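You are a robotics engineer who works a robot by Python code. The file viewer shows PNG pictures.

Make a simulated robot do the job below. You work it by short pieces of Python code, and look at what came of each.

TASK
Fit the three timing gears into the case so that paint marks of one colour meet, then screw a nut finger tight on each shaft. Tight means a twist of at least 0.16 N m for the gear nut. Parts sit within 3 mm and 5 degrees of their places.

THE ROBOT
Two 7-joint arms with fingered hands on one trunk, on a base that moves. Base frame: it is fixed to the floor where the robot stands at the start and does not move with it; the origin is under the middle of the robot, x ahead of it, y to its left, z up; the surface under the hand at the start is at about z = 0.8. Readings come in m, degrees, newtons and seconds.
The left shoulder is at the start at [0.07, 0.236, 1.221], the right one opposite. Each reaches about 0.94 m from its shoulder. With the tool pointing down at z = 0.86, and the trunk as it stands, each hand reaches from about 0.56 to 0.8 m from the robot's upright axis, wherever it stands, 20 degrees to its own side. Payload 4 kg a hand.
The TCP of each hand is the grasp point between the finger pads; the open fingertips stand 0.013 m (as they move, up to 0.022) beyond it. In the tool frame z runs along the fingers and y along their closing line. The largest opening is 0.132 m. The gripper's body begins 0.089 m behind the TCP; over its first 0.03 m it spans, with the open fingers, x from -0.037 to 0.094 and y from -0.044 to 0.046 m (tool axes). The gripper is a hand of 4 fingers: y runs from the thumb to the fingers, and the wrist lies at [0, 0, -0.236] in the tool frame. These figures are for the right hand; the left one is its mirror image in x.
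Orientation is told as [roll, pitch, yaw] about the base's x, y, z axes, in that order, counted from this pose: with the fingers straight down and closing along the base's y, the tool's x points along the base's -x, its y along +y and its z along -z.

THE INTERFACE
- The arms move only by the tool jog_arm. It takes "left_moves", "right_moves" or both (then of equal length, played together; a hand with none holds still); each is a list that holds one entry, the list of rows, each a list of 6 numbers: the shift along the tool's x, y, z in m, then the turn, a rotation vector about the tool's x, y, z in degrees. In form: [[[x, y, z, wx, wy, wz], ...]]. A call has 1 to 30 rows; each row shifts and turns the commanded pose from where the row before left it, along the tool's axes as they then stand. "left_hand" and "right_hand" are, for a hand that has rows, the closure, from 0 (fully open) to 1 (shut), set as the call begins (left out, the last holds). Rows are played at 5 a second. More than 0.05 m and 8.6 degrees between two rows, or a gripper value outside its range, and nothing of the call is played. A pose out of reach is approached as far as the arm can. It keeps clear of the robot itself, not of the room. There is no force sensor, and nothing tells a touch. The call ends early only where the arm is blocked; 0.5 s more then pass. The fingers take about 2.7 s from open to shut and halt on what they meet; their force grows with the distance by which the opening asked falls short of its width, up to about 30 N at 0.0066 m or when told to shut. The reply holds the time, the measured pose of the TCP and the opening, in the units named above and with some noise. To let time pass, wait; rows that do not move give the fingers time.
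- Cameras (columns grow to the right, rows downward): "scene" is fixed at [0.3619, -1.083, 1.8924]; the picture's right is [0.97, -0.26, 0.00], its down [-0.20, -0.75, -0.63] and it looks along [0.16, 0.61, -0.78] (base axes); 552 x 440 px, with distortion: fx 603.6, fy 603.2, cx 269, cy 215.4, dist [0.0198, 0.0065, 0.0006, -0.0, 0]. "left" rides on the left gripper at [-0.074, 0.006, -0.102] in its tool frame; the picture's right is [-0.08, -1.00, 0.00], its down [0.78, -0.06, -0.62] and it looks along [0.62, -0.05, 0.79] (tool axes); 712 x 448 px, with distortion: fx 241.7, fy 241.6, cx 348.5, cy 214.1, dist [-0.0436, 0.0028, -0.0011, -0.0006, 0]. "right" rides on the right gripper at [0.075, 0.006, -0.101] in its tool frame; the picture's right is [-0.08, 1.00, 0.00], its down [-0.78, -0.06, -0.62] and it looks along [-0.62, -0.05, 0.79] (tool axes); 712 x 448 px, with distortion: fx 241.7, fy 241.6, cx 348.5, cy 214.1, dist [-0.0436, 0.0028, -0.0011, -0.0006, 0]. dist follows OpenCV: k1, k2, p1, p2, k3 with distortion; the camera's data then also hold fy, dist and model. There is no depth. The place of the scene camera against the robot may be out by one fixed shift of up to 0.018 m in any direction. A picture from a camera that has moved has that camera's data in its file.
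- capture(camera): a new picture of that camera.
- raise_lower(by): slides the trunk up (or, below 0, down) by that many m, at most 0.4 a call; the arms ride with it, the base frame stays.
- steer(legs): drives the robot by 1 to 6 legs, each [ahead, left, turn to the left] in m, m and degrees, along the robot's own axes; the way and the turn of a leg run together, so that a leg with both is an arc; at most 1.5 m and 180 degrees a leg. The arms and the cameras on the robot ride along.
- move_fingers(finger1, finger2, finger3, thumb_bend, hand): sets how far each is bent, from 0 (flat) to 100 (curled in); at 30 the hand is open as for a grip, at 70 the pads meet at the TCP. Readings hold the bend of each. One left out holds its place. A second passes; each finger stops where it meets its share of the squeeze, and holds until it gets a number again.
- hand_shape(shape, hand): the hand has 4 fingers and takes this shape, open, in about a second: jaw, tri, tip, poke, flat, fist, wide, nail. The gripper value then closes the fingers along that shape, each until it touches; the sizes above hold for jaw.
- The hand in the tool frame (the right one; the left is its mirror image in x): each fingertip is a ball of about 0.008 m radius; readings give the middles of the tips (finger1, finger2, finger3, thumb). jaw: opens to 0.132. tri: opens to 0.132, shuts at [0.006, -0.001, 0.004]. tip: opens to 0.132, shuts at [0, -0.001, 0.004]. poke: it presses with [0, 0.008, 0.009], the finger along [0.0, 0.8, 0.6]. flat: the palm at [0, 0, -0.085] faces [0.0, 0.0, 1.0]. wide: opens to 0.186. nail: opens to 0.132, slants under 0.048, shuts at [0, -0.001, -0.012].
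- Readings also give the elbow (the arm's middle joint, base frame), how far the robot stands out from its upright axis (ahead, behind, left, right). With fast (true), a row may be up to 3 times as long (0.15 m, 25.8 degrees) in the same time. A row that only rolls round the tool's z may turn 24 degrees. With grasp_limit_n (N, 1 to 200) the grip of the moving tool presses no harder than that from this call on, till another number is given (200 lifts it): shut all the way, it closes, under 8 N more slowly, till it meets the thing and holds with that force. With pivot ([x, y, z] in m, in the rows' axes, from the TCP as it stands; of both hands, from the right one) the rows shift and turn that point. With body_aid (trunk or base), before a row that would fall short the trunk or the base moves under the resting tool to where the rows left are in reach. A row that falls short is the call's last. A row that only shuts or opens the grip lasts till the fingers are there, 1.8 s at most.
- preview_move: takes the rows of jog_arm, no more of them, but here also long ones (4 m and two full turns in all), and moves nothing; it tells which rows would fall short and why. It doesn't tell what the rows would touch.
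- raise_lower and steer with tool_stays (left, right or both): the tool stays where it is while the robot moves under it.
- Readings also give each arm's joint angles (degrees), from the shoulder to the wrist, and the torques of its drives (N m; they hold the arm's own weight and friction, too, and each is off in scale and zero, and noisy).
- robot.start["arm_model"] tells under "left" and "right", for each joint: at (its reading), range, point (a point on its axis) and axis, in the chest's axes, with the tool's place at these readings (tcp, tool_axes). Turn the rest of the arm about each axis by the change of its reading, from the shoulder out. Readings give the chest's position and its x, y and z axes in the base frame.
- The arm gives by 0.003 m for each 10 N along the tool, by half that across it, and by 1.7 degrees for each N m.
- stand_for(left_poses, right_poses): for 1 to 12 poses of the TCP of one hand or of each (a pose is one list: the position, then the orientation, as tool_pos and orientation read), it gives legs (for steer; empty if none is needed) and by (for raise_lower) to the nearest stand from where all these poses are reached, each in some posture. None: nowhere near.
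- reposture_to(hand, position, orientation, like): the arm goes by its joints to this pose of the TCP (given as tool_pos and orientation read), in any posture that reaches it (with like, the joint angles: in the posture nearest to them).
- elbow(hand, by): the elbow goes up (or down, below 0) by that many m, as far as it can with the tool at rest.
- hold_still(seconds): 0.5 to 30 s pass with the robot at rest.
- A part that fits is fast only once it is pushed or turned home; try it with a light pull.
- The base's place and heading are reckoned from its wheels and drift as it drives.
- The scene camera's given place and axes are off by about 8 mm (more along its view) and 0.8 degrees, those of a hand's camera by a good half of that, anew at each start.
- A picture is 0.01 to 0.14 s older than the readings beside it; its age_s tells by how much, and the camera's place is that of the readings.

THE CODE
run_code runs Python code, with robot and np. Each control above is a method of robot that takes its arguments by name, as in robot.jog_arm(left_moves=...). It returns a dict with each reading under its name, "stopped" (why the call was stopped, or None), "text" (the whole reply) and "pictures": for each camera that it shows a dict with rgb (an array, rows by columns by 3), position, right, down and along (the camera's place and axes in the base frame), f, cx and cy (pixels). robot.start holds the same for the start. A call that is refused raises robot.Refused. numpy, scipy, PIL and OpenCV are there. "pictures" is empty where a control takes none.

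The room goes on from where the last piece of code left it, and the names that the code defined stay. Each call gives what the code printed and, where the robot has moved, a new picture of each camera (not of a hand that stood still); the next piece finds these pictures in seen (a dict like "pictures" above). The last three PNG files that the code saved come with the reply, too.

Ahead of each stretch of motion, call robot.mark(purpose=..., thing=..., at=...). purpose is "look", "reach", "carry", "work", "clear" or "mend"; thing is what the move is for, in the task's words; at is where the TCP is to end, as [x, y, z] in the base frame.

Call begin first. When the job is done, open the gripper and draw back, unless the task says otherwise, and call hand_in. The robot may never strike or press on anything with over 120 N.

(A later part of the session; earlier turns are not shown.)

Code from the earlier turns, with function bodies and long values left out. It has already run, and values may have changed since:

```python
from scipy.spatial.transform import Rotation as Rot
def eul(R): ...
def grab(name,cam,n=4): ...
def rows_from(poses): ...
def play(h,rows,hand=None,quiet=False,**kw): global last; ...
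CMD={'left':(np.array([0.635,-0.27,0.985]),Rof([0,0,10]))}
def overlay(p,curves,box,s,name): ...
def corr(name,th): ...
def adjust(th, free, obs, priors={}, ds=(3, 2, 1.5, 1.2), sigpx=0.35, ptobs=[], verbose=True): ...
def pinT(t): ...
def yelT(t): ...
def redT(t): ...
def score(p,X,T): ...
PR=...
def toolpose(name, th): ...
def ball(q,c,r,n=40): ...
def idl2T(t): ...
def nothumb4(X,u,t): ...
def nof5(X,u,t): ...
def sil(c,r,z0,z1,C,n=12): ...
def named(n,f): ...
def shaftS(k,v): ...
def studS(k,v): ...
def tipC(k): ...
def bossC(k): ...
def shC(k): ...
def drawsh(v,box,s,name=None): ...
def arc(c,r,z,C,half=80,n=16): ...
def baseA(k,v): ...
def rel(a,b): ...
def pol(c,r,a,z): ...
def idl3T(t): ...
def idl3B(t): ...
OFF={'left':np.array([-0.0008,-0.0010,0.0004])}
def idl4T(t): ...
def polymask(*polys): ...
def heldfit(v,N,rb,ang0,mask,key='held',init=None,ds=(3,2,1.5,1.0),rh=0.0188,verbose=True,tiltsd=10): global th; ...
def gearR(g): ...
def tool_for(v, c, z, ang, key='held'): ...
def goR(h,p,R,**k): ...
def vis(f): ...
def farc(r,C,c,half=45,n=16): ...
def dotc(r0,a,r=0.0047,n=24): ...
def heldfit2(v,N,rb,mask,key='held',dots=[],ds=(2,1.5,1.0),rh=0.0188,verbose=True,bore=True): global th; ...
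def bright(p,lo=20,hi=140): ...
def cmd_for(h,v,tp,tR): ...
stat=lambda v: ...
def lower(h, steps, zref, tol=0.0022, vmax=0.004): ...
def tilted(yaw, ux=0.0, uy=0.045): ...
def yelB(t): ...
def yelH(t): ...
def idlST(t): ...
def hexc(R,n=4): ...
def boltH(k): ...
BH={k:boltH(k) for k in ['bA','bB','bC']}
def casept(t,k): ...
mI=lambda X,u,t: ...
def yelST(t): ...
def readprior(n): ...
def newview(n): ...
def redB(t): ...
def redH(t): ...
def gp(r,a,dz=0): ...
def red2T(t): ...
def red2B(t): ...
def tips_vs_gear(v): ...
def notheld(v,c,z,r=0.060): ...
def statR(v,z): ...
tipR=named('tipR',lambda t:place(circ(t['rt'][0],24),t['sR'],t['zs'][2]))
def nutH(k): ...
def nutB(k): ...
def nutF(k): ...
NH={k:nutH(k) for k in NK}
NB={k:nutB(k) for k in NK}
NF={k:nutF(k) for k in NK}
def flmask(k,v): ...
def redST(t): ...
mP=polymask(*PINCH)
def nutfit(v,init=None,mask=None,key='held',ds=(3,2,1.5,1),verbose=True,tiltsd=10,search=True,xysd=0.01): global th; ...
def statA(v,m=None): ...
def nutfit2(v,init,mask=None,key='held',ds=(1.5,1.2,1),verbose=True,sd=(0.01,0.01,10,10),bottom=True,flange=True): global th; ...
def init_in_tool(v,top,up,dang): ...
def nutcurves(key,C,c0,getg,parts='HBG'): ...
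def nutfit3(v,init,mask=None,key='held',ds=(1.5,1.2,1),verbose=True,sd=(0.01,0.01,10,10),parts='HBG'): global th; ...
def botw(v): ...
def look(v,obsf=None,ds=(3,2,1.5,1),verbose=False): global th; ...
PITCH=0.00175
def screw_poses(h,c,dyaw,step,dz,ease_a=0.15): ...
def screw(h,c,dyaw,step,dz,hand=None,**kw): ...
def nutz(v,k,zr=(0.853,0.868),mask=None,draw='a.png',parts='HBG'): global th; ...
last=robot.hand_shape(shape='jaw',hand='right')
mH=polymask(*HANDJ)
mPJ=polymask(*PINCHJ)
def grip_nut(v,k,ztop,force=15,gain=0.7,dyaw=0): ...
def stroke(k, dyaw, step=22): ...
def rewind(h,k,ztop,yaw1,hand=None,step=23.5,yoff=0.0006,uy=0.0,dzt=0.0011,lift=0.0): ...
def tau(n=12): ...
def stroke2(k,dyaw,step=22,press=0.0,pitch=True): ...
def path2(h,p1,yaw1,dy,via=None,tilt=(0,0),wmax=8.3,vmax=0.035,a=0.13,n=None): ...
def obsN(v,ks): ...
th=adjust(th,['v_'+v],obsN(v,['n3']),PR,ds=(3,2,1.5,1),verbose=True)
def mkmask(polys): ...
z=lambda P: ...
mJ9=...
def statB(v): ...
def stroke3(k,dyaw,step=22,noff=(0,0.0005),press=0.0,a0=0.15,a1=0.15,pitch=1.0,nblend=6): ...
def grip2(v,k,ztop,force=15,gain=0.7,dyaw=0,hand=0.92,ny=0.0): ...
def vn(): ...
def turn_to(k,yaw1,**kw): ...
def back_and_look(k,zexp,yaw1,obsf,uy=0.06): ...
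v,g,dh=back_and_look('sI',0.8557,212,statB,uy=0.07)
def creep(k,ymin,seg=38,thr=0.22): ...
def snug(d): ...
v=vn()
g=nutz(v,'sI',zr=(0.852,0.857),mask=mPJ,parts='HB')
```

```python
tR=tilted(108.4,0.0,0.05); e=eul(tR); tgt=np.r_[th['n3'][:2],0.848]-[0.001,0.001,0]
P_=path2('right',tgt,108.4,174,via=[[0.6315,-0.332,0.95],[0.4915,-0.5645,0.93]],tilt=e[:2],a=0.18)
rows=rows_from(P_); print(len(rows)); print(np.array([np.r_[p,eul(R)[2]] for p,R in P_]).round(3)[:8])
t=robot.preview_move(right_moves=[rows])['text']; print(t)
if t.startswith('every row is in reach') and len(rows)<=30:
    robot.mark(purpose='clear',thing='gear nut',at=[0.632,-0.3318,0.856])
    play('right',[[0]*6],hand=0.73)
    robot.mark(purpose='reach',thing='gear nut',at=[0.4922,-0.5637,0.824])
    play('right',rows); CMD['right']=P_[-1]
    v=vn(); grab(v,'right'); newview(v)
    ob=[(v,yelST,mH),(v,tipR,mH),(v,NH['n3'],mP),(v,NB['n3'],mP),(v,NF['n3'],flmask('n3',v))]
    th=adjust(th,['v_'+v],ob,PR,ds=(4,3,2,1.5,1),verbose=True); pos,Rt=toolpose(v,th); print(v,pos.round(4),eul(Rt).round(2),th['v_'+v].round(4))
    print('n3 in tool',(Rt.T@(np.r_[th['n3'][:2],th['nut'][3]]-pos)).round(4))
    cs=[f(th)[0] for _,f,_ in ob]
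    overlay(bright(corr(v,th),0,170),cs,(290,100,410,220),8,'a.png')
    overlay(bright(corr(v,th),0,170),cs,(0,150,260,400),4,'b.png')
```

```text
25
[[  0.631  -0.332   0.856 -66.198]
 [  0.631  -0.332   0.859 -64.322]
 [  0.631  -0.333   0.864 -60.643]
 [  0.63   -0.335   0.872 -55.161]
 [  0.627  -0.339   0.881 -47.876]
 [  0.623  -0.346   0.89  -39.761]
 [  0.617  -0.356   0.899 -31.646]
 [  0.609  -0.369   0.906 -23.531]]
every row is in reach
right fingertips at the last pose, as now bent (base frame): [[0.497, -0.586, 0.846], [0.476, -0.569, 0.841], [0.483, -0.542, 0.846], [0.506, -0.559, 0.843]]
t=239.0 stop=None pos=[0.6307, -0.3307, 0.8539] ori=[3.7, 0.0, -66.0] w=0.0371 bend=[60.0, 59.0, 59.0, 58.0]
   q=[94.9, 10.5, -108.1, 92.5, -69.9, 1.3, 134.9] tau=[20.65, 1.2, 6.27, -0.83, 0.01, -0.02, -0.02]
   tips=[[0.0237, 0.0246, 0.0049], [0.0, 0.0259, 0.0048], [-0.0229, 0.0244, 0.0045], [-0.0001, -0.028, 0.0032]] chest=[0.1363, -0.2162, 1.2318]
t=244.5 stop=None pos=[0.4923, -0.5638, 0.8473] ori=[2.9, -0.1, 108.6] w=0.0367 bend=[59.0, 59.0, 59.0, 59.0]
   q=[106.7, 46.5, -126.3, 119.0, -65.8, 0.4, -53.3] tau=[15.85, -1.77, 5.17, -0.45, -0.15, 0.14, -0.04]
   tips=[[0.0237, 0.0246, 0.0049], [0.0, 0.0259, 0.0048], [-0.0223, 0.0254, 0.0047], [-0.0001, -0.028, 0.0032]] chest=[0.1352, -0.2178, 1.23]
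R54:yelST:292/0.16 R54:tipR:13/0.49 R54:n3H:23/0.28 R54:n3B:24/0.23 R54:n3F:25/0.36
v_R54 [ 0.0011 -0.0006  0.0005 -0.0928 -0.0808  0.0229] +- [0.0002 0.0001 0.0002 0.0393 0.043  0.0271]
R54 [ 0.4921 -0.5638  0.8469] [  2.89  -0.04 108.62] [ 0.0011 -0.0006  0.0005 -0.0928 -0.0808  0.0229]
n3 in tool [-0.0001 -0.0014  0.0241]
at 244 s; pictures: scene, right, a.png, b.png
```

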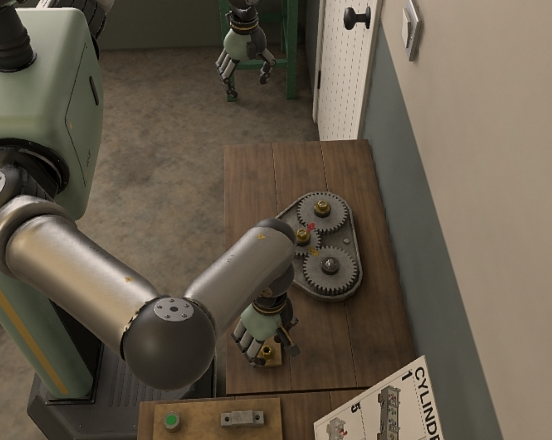

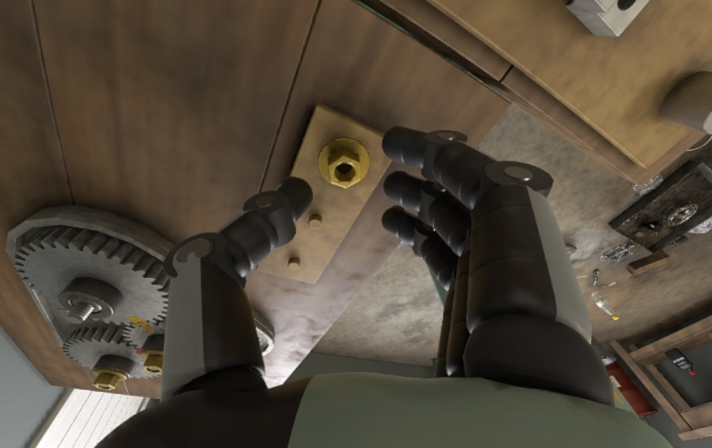

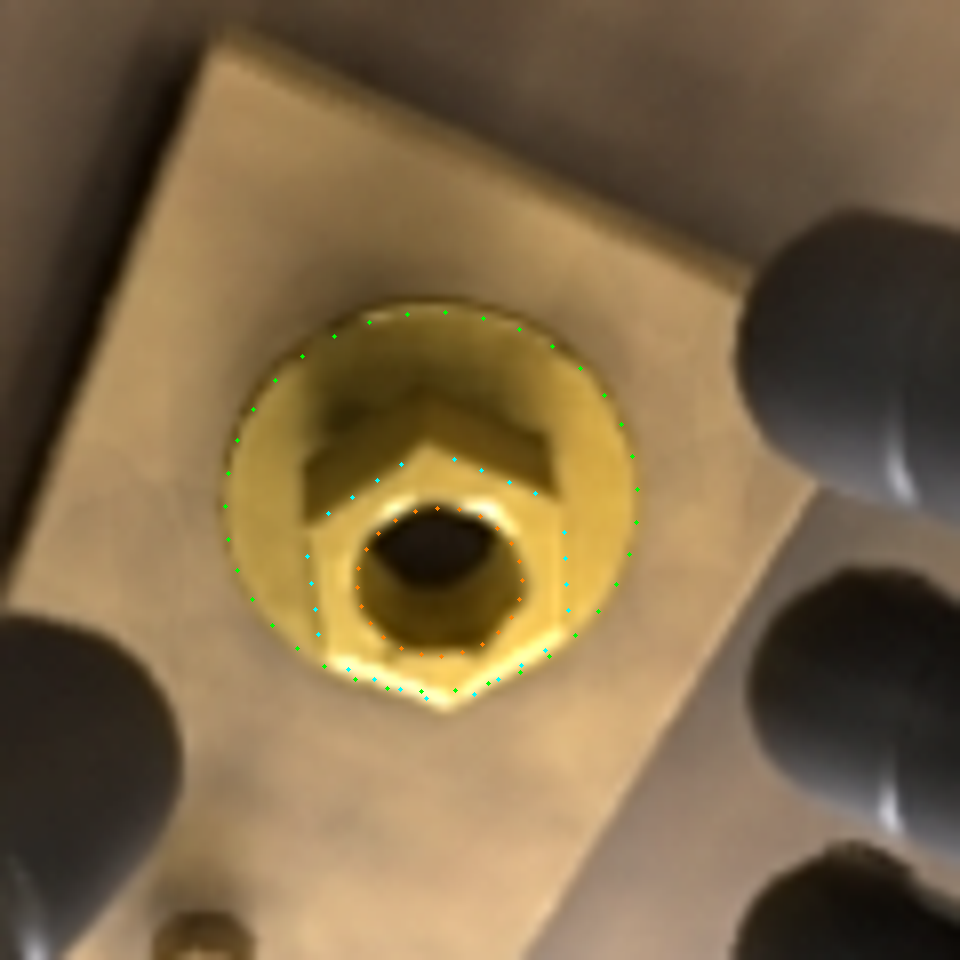

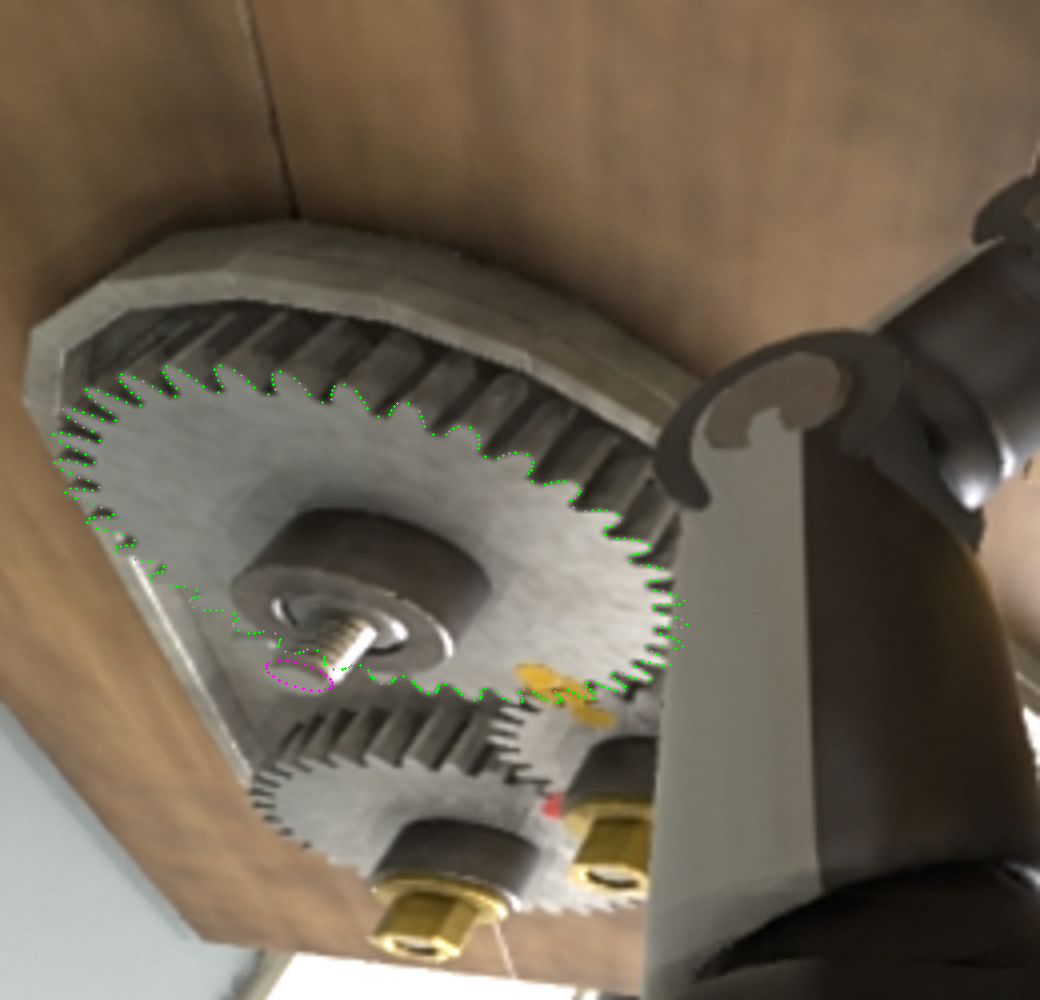

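```python
tR=tilted(108.4,0.0,0.05); tp=np.r_[th['n3'][:2],0.8244]-tR@[0,0.0004,0]
p,R=cmd_for('right','R54',tp,tR); print(p.round(4),eul(R).round(2))
goR('right',p,R,vmax=0.007,quiet=True)
v=vn(); grab(v,'right'); newview(v)
ob=[(v,yelST,mH),(v,tipR,mH),(v,NH['n3'],mP),(v,NB['n3'],mP),(v,NF['n3'],flmask('n3',v))]
th=adjust(th,['v_'+v],ob,PR,ds=(3,2,1.5,1),verbose=True); pos,Rt=toolpose(v,th); l=Rt.T@(np.r_[th['n3'][:2],th['nut'][3]]-pos); print(v,pos.round(4),eul(Rt).round(2),'n3 in tool',l.round(4))
d=(l-[0,0.0004,0.0018])*0.6; assert np.abs(d).max()<0.002
p0,R0_=CMD['right']; p1=p0+R0_@d
play('right',rows_from([(p0,R0_),(p1,R0_)])+[[0]*6]*4,hand=0.9,grasp_limit_n=10); CMD['right']=(p1,R0_)
v=vn(); grab(v,'right'); newview(v)
th=adjust(th,['v_'+v],[(v,yelST,mH),(v,tipR,mH),(v,redST,mH)],PR,ds=(3,2,1.5,1),verbose=True); pos,Rt=toolpose(v,th); print(v,pos.round(4),eul(Rt).round(2))
print('n3 in tool',(Rt.T@(np.r_[th['n3'][:2],th['nut'][3]]-pos)).round(4))
cs=nutfit3(v,init_in_tool(v,(0.0,0.0015,0.0018),(0,0.07),0),mask=mJ9,parts='HBGU',sd=(0.002,0.0003,5,5))
overlay(bright(corr(v,th),0,170),cs,(290,120,410,230),9,'a.png')
```

```text
[ 0.4917 -0.5644  0.8255] [  2.84   0.04 108.18]
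rows 5
R55:yelST:279/0.16 R55:tipR:9/0.77 R55:n3H:16/0.25 R55:n3B:24/0.21 R55:n3F:25/0.38
v_R55 [-0.0007 -0.001  -0.0001 -0.0847  0.0254  0.0245] +- [0.0001 0.0001 0.0002 0.0349 0.0422 0.0286]
R55 [ 0.4923 -0.5639  0.8255] [  3.16  -0.05 108.11] n3 in tool [-0.0002 -0.0001  0.0028]
t=248.3 stop=None pos=[0.4929, -0.5625, 0.824] ori=[3.1, -0.1, 108.1] w=0.0142 bend=[68.0, 64.0, 69.0, 65.0]
   q=[103.6, 45.6, -126.8, 117.2, -64.0, -1.5, -53.6] tau=[16.22, -0.52, 5.35, -0.24, -0.24, 0.01, -0.01]
   tips=[[0.0231, 0.0111, 0.0035], [-0.0002, 0.0165, 0.006], [-0.0234, 0.0107, 0.0047], [0.0009, -0.0163, 0.0027]] chest=[0.1353, -0.2178, 1.23]
R56:yelST:280/0.15 R56:tipR:11/0.62 R56:redST:297/0.24
v_R56 [-0.0001 -0.0002 -0.0016 -0.1008 -0.0293  0.0099] +- [0.0002 0.0002 0.0002 0.0243 0.0367 0.0297]
R56 [ 0.4924 -0.5628  0.8246] [  3.03  -0.08 108.15]
n3 in tool [0.0008 0.0003 0.002 ]
R56:H:15/0.17 R56:B:12/0.45 R56:G:13/0.60 R56:U:12/0.08
held [  0.4914  -0.5634   0.8229 107.3601   3.8325  -1.8972] +- [0.0002 0.0003 0.0003 2.9296 0.9823 1.0361]
top in tool [0.0002 0.0011 0.0018] up in tool [ 0.0517  0.1049 -0.9931] tilt deg 4.28 ang-yaw -0.79
at 248 s; pictures: scene, right, a.png
```

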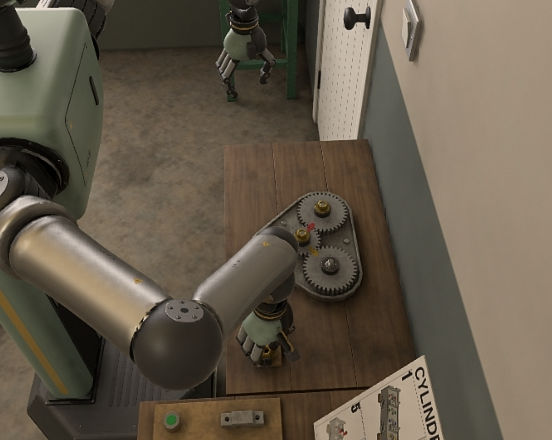

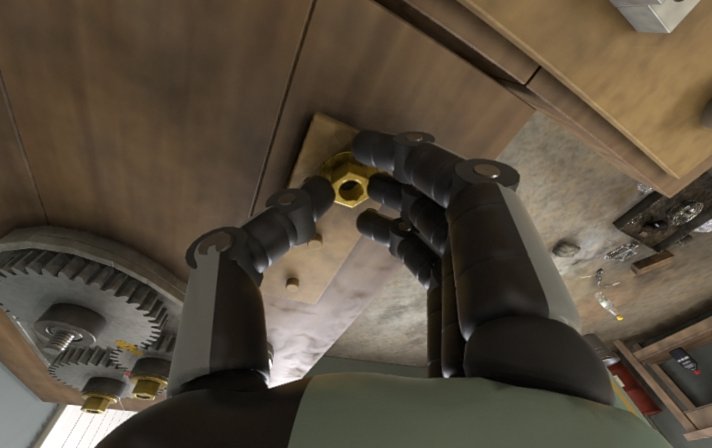

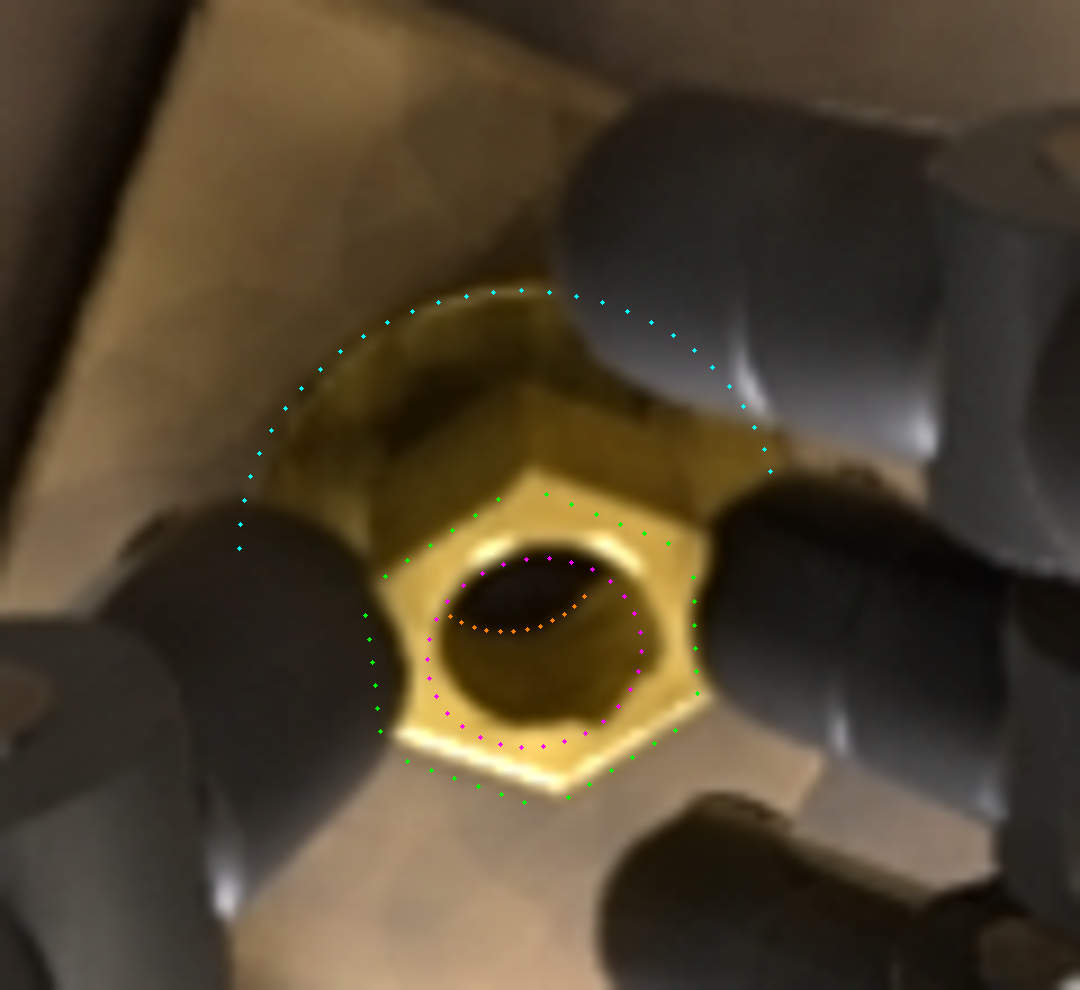

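```python
cs=nutfit3(v,init_in_tool(v,(0.0011,0.0019,0.0018),(0,0.1),0),mask=mJ9,parts='HBGU',sd=(0.002,0.0003,5,5))
robot.mark(purpose='carry',thing='gear nut',at=[0.6685,-0.4173,0.863])
p0,R0_=CMD['right']; sh=R0_@[0,-0.0005,0]
L=[(p0,R0_)]+[(p0+sh+[0,0,dz],R0_) for dz in (0.003,0.009,0.017)]
sv=CMD['right']; CMD['right']=L[-1]
tR=tilted(222,0.0,0.07); e=eul(tR); tp=np.r_[th['sR'][:2],0.873]-tR@[0.001,0.0008,0]*[1,1,0]-[0.0005,0.0005,0]
P_=path2('right',tp,222,114,via=[np.r_[L[-1][0][:2],0.915],np.r_[tp[:2],0.925]],tilt=e[:2],a=0.2)
CMD['right']=sv
P_=L[:-1]+P_; rows=rows_from(P_); print(len(rows))
t=robot.preview_move(right_moves=[rows])['text']; print(t)
def statC(v): return [(v,f,mH) for f in (idlST,yelST,redST,pinT,BH['bA'],BH['bB'],BH['bC'])]
if t.startswith('every row is in reach') and len(rows)<=30:
    play('right',rows); CMD['right']=P_[-1]
    v=vn(); look(v,obsf=statC,verbose=True)
    cs=nutfit3(v,init_in_tool(v,(0.0011,0.0018,0.0018),(0,0.09),0),mask=mJ9,parts='HBGU',sd=(0.002,0.0002,5,5))
    overlay(bright(corr(v,th),0,170),cs+[tipR(th)[0]],(290,120,410,230),9,'a.png'); print(th['held'])
    g=th['held']; b=g[:3]-0.0133*gearR(g)[:,2]; print('bottom',b.round(4),'err',(b[:2]-th['sR']).round(4))
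```

```text
R56:H:23/0.17 R56:B:29/0.21 R56:G:12/0.17 R56:U:4/0.59
held [  0.4908  -0.5646   0.823  108.5409   1.2014  -1.5187] +- [0.0001 0.0002 0.0003 1.7886 1.0185 1.1687]
top in tool [0.0012 0.002  0.0018] up in tool [ 0.0102  0.0845 -0.9964] tilt deg 1.94 ang-yaw 0.39
20
every row is in reach
right fingertips at the last pose, as now bent (base frame): [[0.693, -0.41, 0.868], [0.68, -0.43, 0.867], [0.659, -0.44, 0.868], [0.658, -0.405, 0.867]]
t=252.9 stop=None pos=[0.6696, -0.4161, 0.8722] ori=[4.0, -0.1, -138.1] w=0.0123 bend=[67.0, 65.0, 67.0, 66.0]
   q=[108.6, 9.2, -128.1, 89.1, -57.0, 15.0, -156.0] tau=[21.44, 2.38, 5.01, -2.67, -0.23, -0.24, 0.06]
   tips=[[0.0231, 0.0138, 0.0057], [0.0006, 0.0155, 0.0049], [-0.0229, 0.0132, 0.0046], [0.0005, -0.0177, 0.0038]] chest=[0.137, -0.2164, 1.2322]
R57:idlST:255/0.21 R57:yelST:189/0.21 R57:redST:100/0.26 R57:pinT:176/0.21 R57:bA:24/0.30 R57:bB:0/0.00 R57:bC:0/0.00
v_R57 [ 0.0001 -0.0005 -0.0011 -0.0241  0.0069 -0.0225] +- [0.0001 0.0001 0.0001 0.0426 0.0365 0.0208]
R57 tool [ 0.6685 -0.4165  0.8716] [   4.08   -0.18 -138.13] v [ 0.0001 -0.0005 -0.0011 -0.0241  0.0069 -0.0225]
R57:H:17/0.42 R57:B:17/0.35 R57:G:14/0.05 R57:U:12/0.06
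held [   0.6705   -0.4163    0.8699 -133.5473   -1.0614    1.5473] +- [0.0002 0.0002 0.0002 2.4444 0.7791 0.7837]
top in tool [0.0017 0.0011 0.0018] up in tool [ 0.0294  0.0754 -0.9967] tilt deg 1.88 ang-yaw 4.58
[   0.67054623   -0.41628869    0.86988239 -133.54727637   -1.0614234     1.54726226]
bottom [ 0.6702 -0.4165  0.8566] err [0.0017 0.0008]
at 253 s; pictures: scene, right, a.png
```

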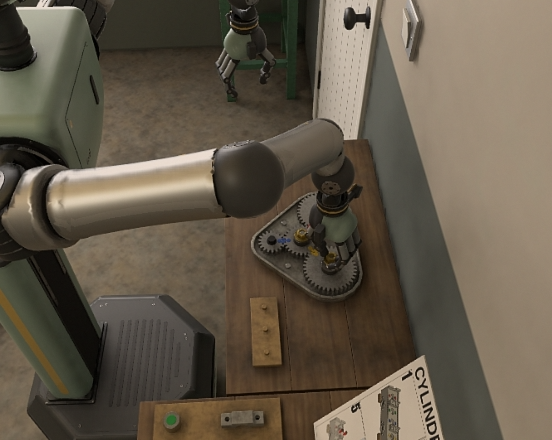

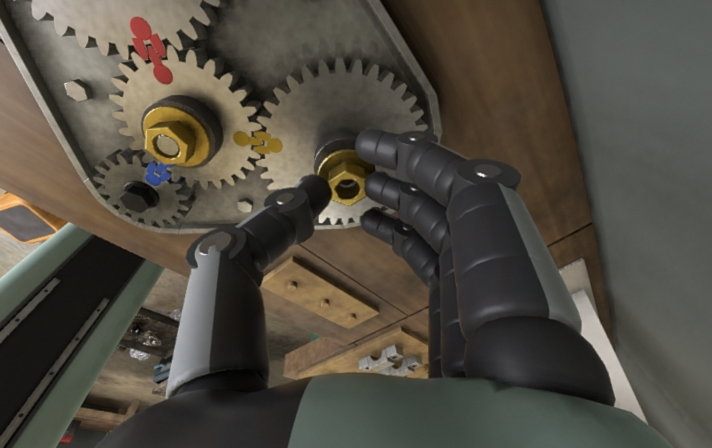

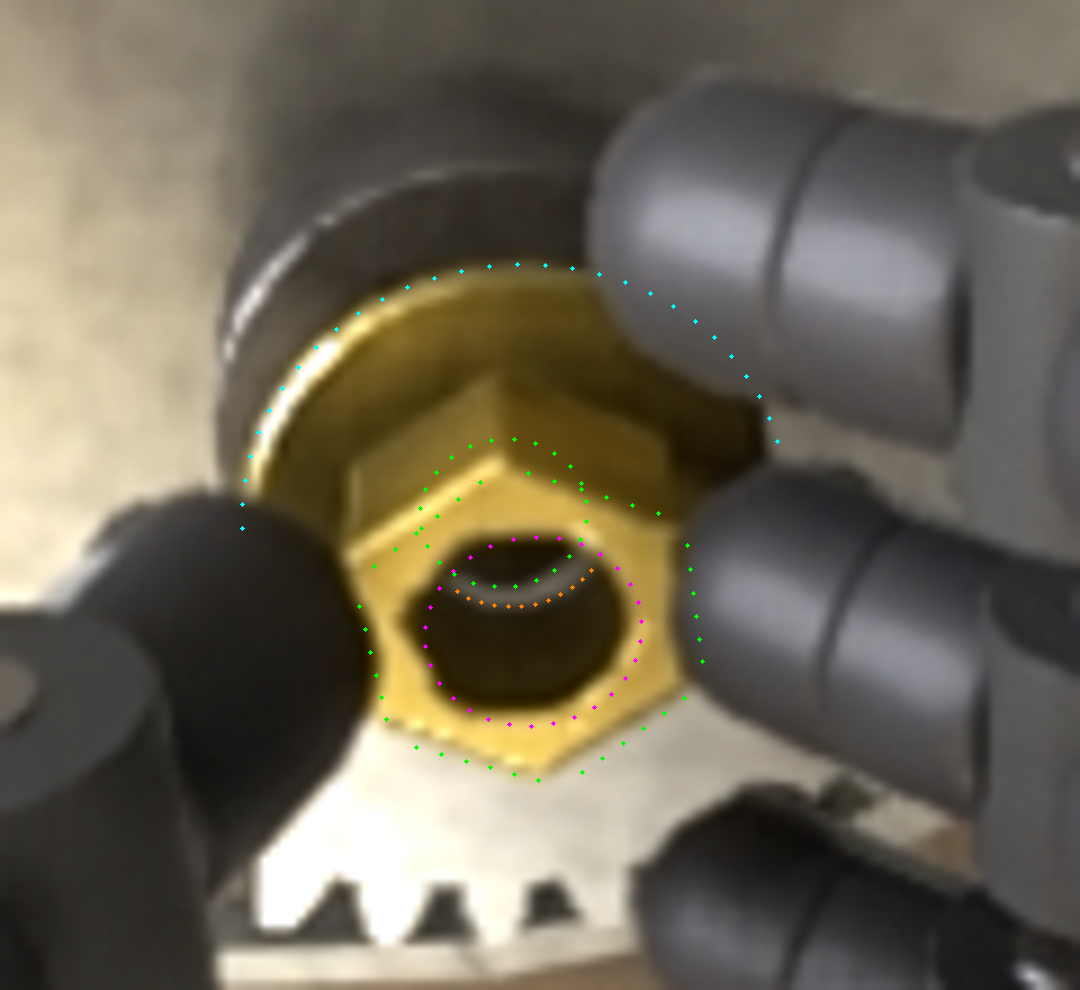

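```python
cs=nutfit3(v,init_in_tool(v,(0.0018,0.0003,0.0023),(0.02,0.04),0),mask=mJ9,parts='HBGU',sd=(0.002,0.0002,5,5))
overlay(bright(corr(v,th),0,170),cs+[tipR(th)[0]],(290,120,410,230),9,'b.png'); g=th['held']; print(g)
tp,tR=tool_for(v,th['sR'],0.8663,g[3]); p1,R1=cmd_for('right',v,tp,tR); print((p1-CMD['right'][0]).round(4),eul(R1).round(2))
```

```text
R57:H:22/0.31 R57:B:22/0.49 R57:G:15/0.22 R57:U:12/0.24
held [   0.6699   -0.4156    0.8692 -135.7302   -5.1553   -0.3801] +- [0.0001 0.0001 0.0002 2.0278 0.7184 0.7498]
top in tool [0.0016 0.0001 0.0024] up in tool [ 0.0519 -0.0003 -0.9987] tilt deg 5.17 ang-yaw 2.4
[   0.66988216   -0.41559649    0.86921521 -135.73021915   -5.15533483   -0.38012214]
[-0.0014 -0.0019 -0.003 ] [  -0.09    3.16 -138.11]
at 253 s; pictures: b.png
```

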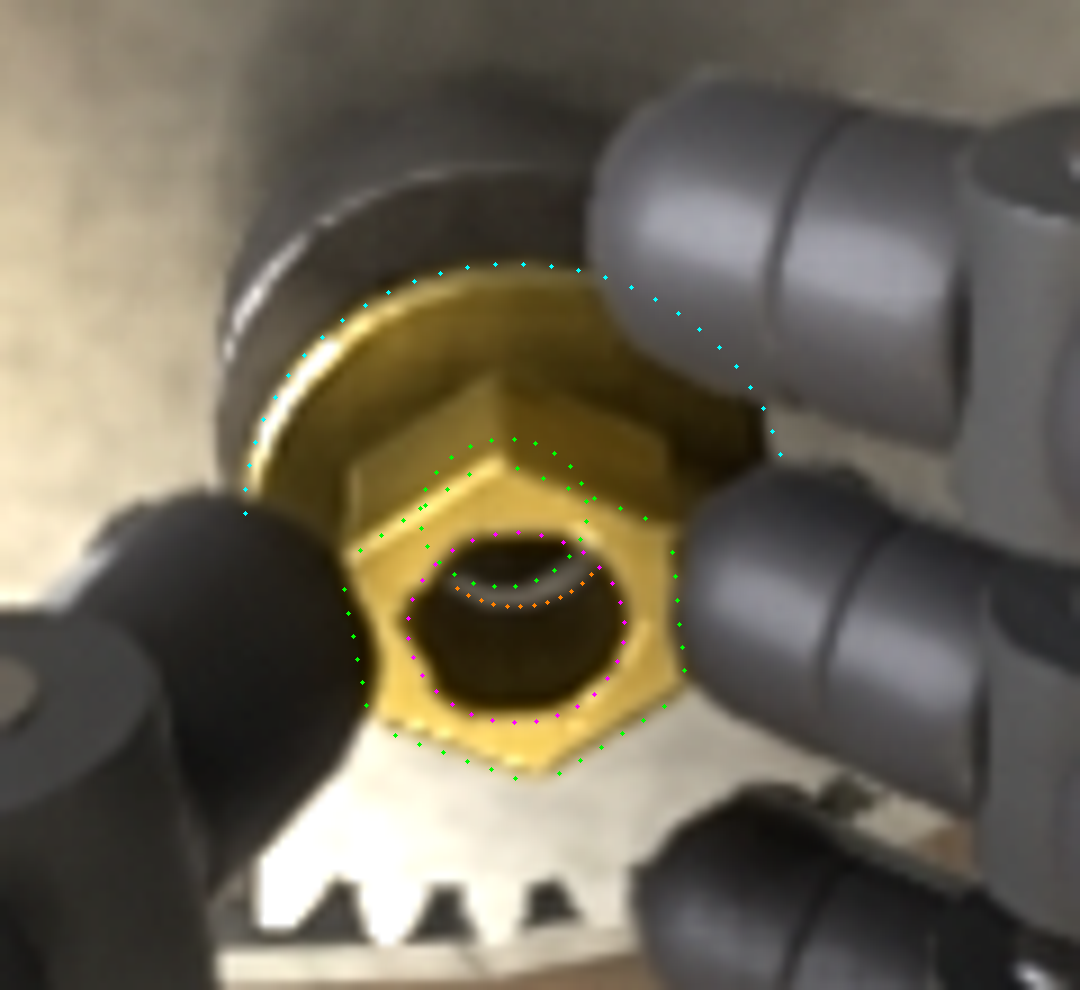

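```python
th['held']=init_in_tool(v,(0.0014,0.0002,0.0024),(0.028,0.025),1.0); g=th['held']
tp,tR=tool_for(v,th['sR'],0.8661,g[3]); p1,R1=cmd_for('right',v,tp,tR); p0,R0_=CMD['right']; print((p1-p0).round(4),eul(R1).round(2))
Rm=Rot.from_matrix([R0_,R1]).mean().as_matrix(); d=p1-p0
P_=[(p0,R0_),(p0+d*[0.6,0.6,0.4],Rm),(p1,R1)]
play('right',rows_from(P_)); CMD['right']=P_[-1]
v=vn(); look(v,obsf=statC)
cs=nutfit3(v,init_in_tool(v,(0.0014,0.0002,0.0024),(0.03,0.02),1),mask=mJ9,parts='HBGU',sd=(0.002,0.0002,5,5))
overlay(bright(corr(v,th),0,170),cs+[tipR(th)[0]],(290,120,410,230),9,'a.png')
g=th['held']; b=g[:3]-0.0133*gearR(g)[:,2]; print('top err',(g[:2]-th['sR']).round(4),'bottom',b.round(4),'err',(b[:2]-th['sR']).round(4))
```

```text
[-0.0012 -0.0016 -0.0031] [   1.36    1.79 -138.04]
t=253.7 stop=None pos=[0.6668, -0.4156, 0.868] ori=[1.6, 1.6, -138.0] w=0.0123 bend=[67.0, 65.0, 67.0, 66.0]
   q=[107.9, 11.6, -127.8, 89.6, -55.0, 15.5, -157.4] tau=[21.14, 1.07, 5.3, -2.92, -0.08, 0.05, 0.01]
   tips=[[0.0231, 0.0138, 0.0057], [0.0006, 0.0155, 0.0049], [-0.0229, 0.0132, 0.0046], [0.0005, -0.0177, 0.0038]] chest=[0.1362, -0.2171, 1.2323]
R58 tool [ 0.667  -0.4181  0.8684] [   1.66    1.54 -138.09] v [-0.0015 -0.0007 -0.0014 -0.1103  0.1317 -0.0891]
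R58:H:22/0.39 R58:B:21/0.32 R58:G:15/0.24 R58:U:12/0.22
held [   0.6684   -0.4173    0.8659 -135.1312   -1.8142    0.6036] +- [0.0001 0.0001 0.0002 2.1304 0.6978 0.7294]
top in tool [0.0016 0.0002 0.0025] up in tool [ 0.0558  0.0124 -0.9984] tilt deg 1.91 ang-yaw 2.96
top err [-0.0001  0.    ] bottom [ 0.6683 -0.4177  0.8526] err [-0.0002 -0.0004]
at 254 s; pictures: scene, right, a.png
```

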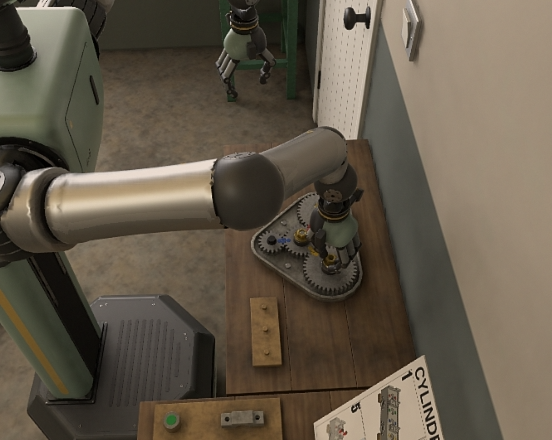

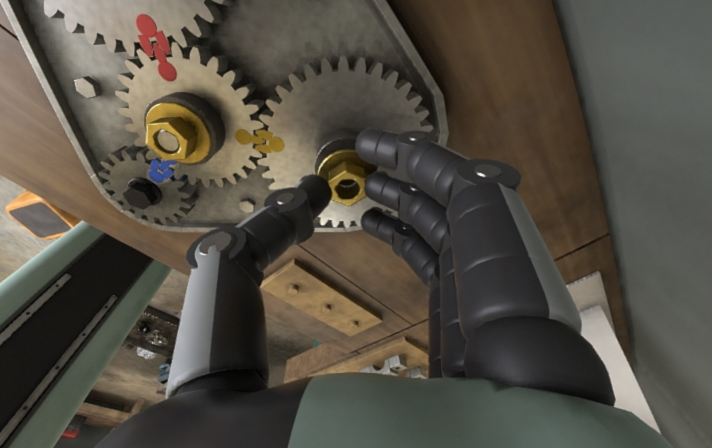

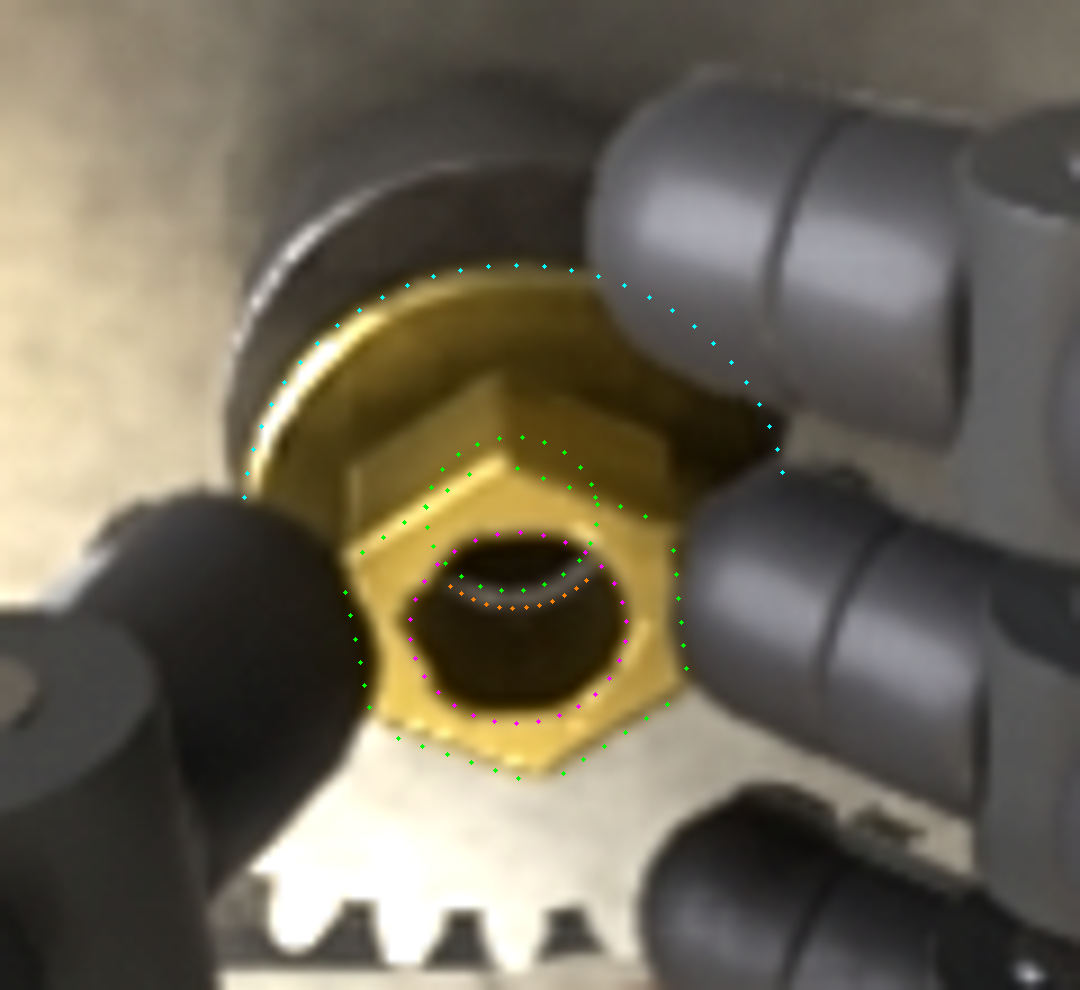

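```python
p0,R0_=CMD['right']; P_=[(p0,R0_)]+[(p0+[0.0001,0.0002,-dz],R0_) for dz in (0.0012,0.0027,0.0040,0.0047)]
play('right',rows_from(P_)); CMD['right']=P_[-1]; print(CMD['right'][0].round(4))
v=vn(); look(v,obsf=statC)
cs=nutfit3(v,init_in_tool(v,(0.0014,0.0002,0.0024),(0.03,0.02),1),mask=mJ9,parts='HBG',sd=(0.002,0.0004,5,5)); print('off axis',(th['held'][:2]-th['sR']).round(4))
overlay(bright(corr(v,th),0,170),cs+[tipR(th)[0]],(290,120,410,230),9,'a.png')
```

```text
t=254.8 stop=None pos=[0.6678, -0.4174, 0.8632] ori=[1.7, 1.5, -138.1] w=0.0124 bend=[67.0, 65.0, 67.0, 66.0]
   q=[107.5, 11.5, -128.0, 89.3, -54.8, 15.1, -157.4] tau=[20.42, 0.97, 5.1, -2.71, 0.05, 0.01, -0.04]
   tips=[[0.0231, 0.0138, 0.0057], [0.0006, 0.0155, 0.0049], [-0.0229, 0.0132, 0.0046], [0.0005, -0.0177, 0.0038]] chest=[0.1361, -0.2166, 1.2324]
[ 0.6656 -0.4193  0.8652]
R59 tool [ 0.6671 -0.4178  0.8641] [   1.63    1.53 -138.16] v [-0.0004  0.0009 -0.0014  0.0163  0.0015  0.0026]
R59:H:24/0.17 R59:B:20/0.54 R59:G:15/0.15
held [   0.6682   -0.4168    0.8617 -136.6127   -4.4964    0.5552] +- [0.0002 0.0002 0.0003 1.6641 0.7454 1.0974]
top in tool [ 0.0014 -0.      0.0024] up in tool [ 0.0861 -0.0237 -0.996 ] tilt deg 4.53 ang-yaw 1.55
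off axis [-0.0003  0.0005]
at 255 s; pictures: scene, right, a.png
```

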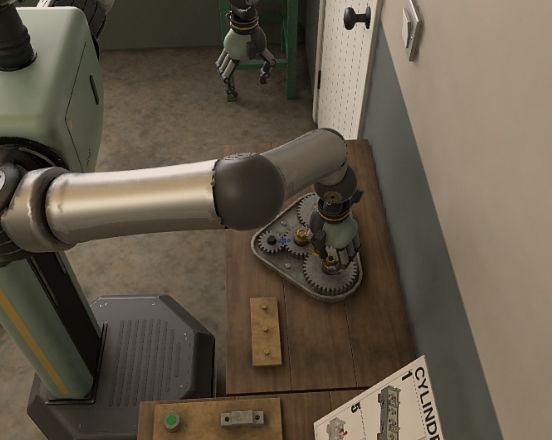

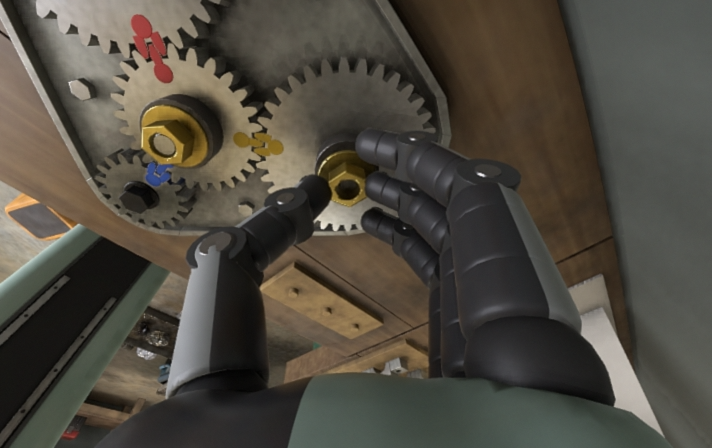

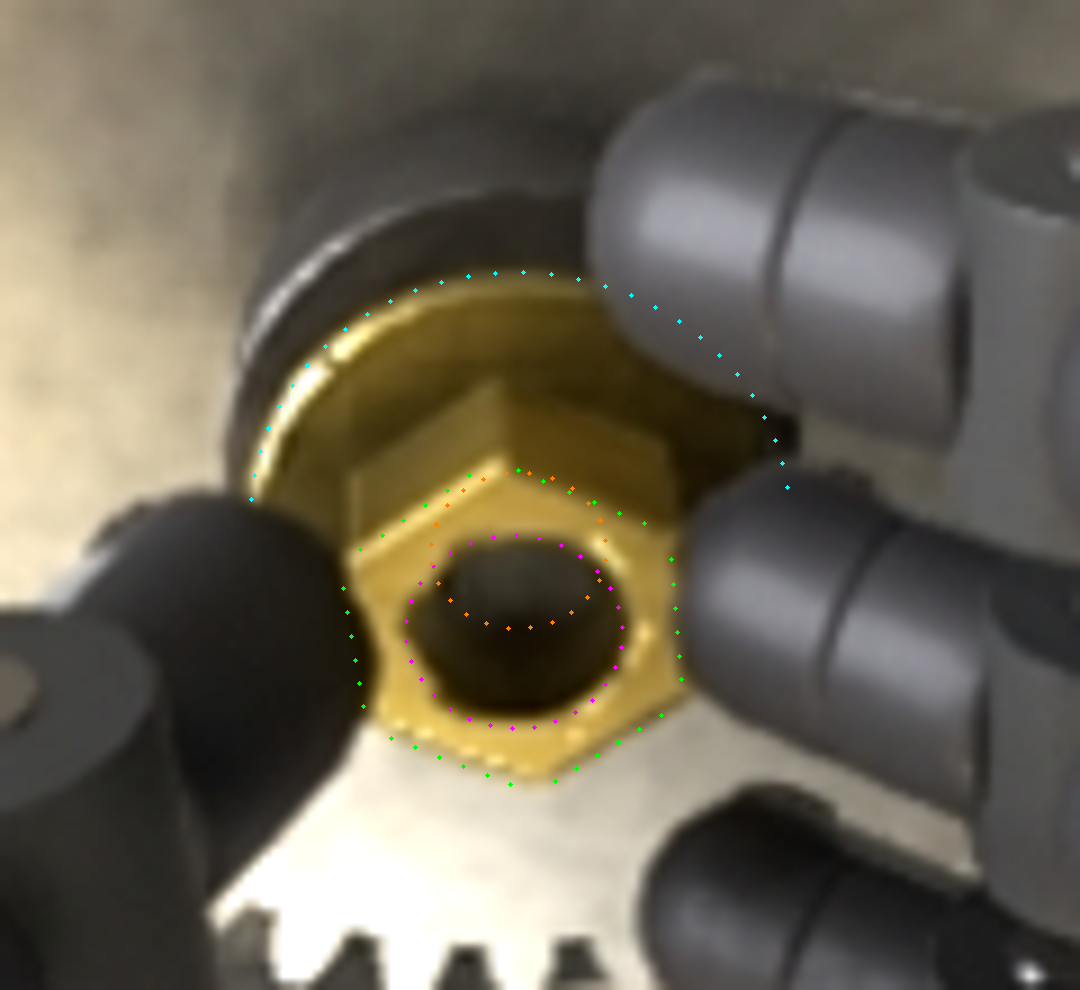

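```python
OFF['right']=np.array([0.0006,0.0009,-0.0012])
def stroke4(k,dyaw,step,noff,press,d0,a0=0.4,a1=0.15,nblend=20):
    p0,R0_=CMD['right']; c=np.r_[th[k][:2],0]
    for n in range(3,30):
        t=(np.arange(n)+.5)/n; v=np.minimum(1,np.minimum(t/a0,(1-t)/a1)+0.12); s=np.r_[0,np.cumsum(v)]; s/=s[-1]
        if np.diff(s).max()*abs(dyaw)<=step: break
    nom=lambda R:(c-R@[noff[0],noff[1],0]-OFF['right'])[:2]
    e0=p0[:2]+d0-nom(R0_); out=[(p0,R0_)]
    for i,x in enumerate(s):
        R=Rot.from_euler('z',dyaw*x,degrees=True).as_matrix()@R0_
        out.append((np.r_[nom(R)+e0*(1-x),p0[2]+PITCH*dyaw*x/360-press*min(1,(i+1)/3)],R))
    play('right',rows_from(out)); CMD['right']=out[-1]; print('rows',n,'e0',e0.round(4),'cmd',out[-1][0].round(4),eul(out[-1][1]).round(1))
robot.mark(purpose='work',thing='gear nut',at=[0.6685,-0.4173,0.856])
stroke4('sR',-322,20,(0.0012,0.0002),0.0012,np.array([0.0004,-0.0006]))
v=vn(); look(v,obsf=statC)
g=nutz(v,'sR',zr=(0.857,0.865),mask=mJ9,parts='HBG')
```

```text
t=259.6 stop=None pos=[0.6701, -0.4184, 0.8624] ori=[1.4, 1.8, -100.3] w=0.0129 bend=[67.0, 65.0, 67.0, 66.0]
   q=[94.9, 18.2, -106.9, 84.9, -72.8, 5.3, 154.2] tau=[21.39, -0.91, 6.84, -1.36, 0.44, 0.07, 0.01]
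   tips=[[0.0231, 0.0138, 0.0057], [-0.0005, 0.0177, 0.0064], [-0.0229, 0.0132, 0.0046], [0.0, -0.0188, 0.0049]] chest=[0.1353, -0.2172, 1.2248]
rows 21 e0 [-0.0009 -0.001 ] cmd [ 0.6675 -0.4193  0.8624] [   1.4    1.8 -100. ]
R60 tool [ 0.6684 -0.4198  0.8613] [   1.41    1.66 -100.34] v [-0.0016 -0.0003 -0.0005 -0.05    0.0374  0.0282]
nut [ 0.6685 -0.4173  0.86   39.8952 -0.0133 -0.062 ] in tool [ 0.0024 -0.0004  0.0013] hex-yaw 20.2
at 260 s; pictures: scene, right, a.png
```

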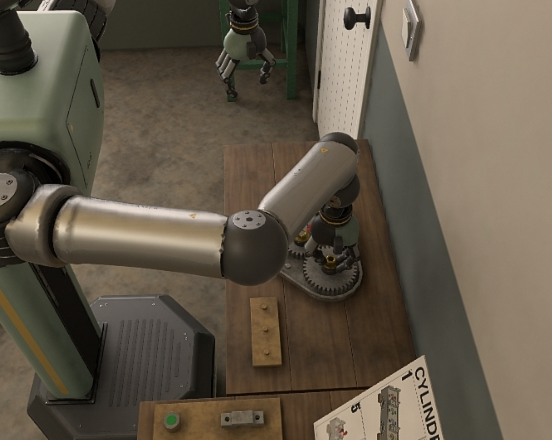

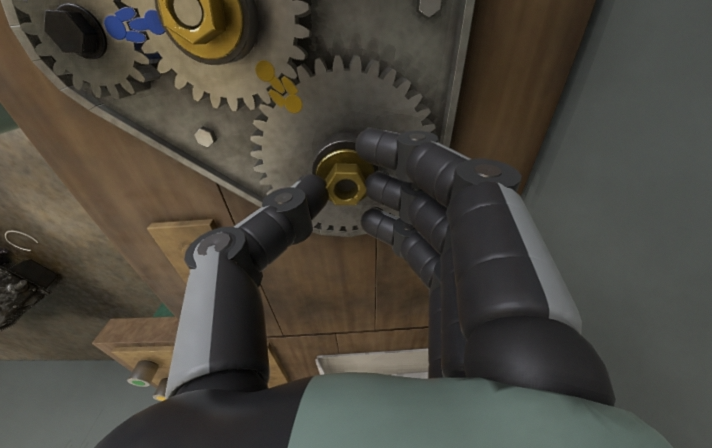

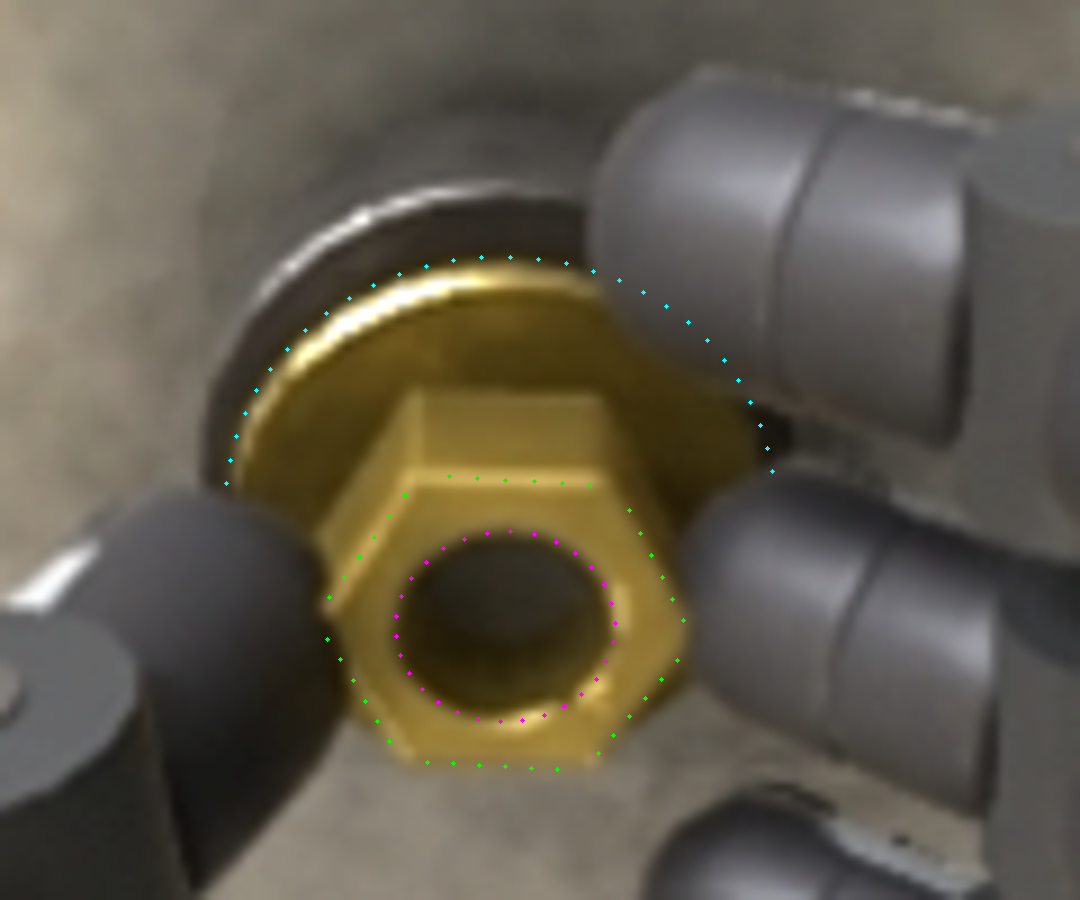

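```python
def back_and_look(k,zexp,yaw1,obsf,uy=0.06):
    play('right',[[0]*6],hand=0.73,quiet=True)
    rewind('right',k,zexp,yaw1,uy=uy,yoff=0.0,dzt=0.0012)
    v=vn(); pos,Rt=look(v,obsf=obsf); g=nutz(v,k,zr=(zexp-0.002,zexp+0.002),parts='HBG',draw='b.png')
    return v,g,(g[3]-eul(Rt)[2]+30)%60-30
v,g,dh=back_and_look('sR',0.8600,221,statC)
assert abs(g[2]-0.8600)<0.0009 and abs(dh)<8
grip2(v,'sR',g[2]-0.0002,dyaw=dh*0.8,gain=0.6)
dy=turn_to('sR',-110,step=23,noff=(0,0.0005),press=0.0005)
v=vn(); look(v,obsf=statC); g=nutz(v,'sR',zr=(0.856,0.861),mask=mJ9,parts='HB')
```

```text
t=264.9 stop=None pos=[0.6695, -0.4169, 0.8602] ori=[3.6, -0.2, -139.0] w=0.0363 bend=[59.0, 59.0, 59.0, 59.0]
   q=[110.6, 7.4, -132.4, 89.1, -52.4, 17.8, -153.4] tau=[21.28, 1.3, 4.62, -3.12, -0.25, 0.06, 0.04]
   tips=[[0.0229, 0.0262, 0.0049], [-0.0001, 0.0253, 0.005], [-0.0231, 0.0251, 0.0049], [-0.0006, -0.0283, 0.0032]] chest=[0.136, -0.2164, 1.2241]
rows 17 turn 321.0
R61 tool [ 0.6685 -0.4178  0.8597] [   3.52   -0.34 -139.  ] v [-0.0003 -0.0011 -0.0012  0.0166  0.0094  0.0486]
nut [ 0.6684 -0.4173  0.8605 42.2425 -0.0482  0.0716] in tool [ 0.0002 -0.0003 -0.0008] hex-yaw 1.2
grip corr [-0.      0.0003  0.001 ] [70.0, 64.0, 70.0, 65.0] [0.0003 0.0175 0.0049] [ 0.0005 -0.0156  0.0025] [-0.35, -0.79, 0.13]
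t=270.0 stop=None pos=[0.6681, -0.4166, 0.8604] ori=[3.3, -0.2, -110.4] w=0.0113 bend=[69.0, 65.0, 70.0, 66.0]
   q=[93.3, 17.0, -105.1, 85.0, -75.5, 1.0, 165.3] tau=[20.71, 0.45, 6.24, -1.71, 0.31, -0.64, 0.07]
   tips=[[0.0229, 0.0099, 0.0039], [0.0001, 0.0149, 0.006], [-0.0223, 0.0095, 0.0043], [-0.0007, -0.0175, 0.0032]] chest=[0.1353, -0.2164, 1.2281]
rows 17 cmd [ 0.6674 -0.418   0.8613] [   3.4    0.  -110. ]
R62 tool [ 0.6679 -0.4175  0.8606] [   3.27   -0.34 -110.42] v [-0.0008 -0.0011 -0.0009  0.0119  0.0657  0.0206]
nut [ 0.6684 -0.4173  0.8584 54.3014  0.0388  0.0009] in tool [0.0004 0.0003 0.0023] hex-yaw -15.3
at 270 s; pictures: scene, right, b.png, a.png
```

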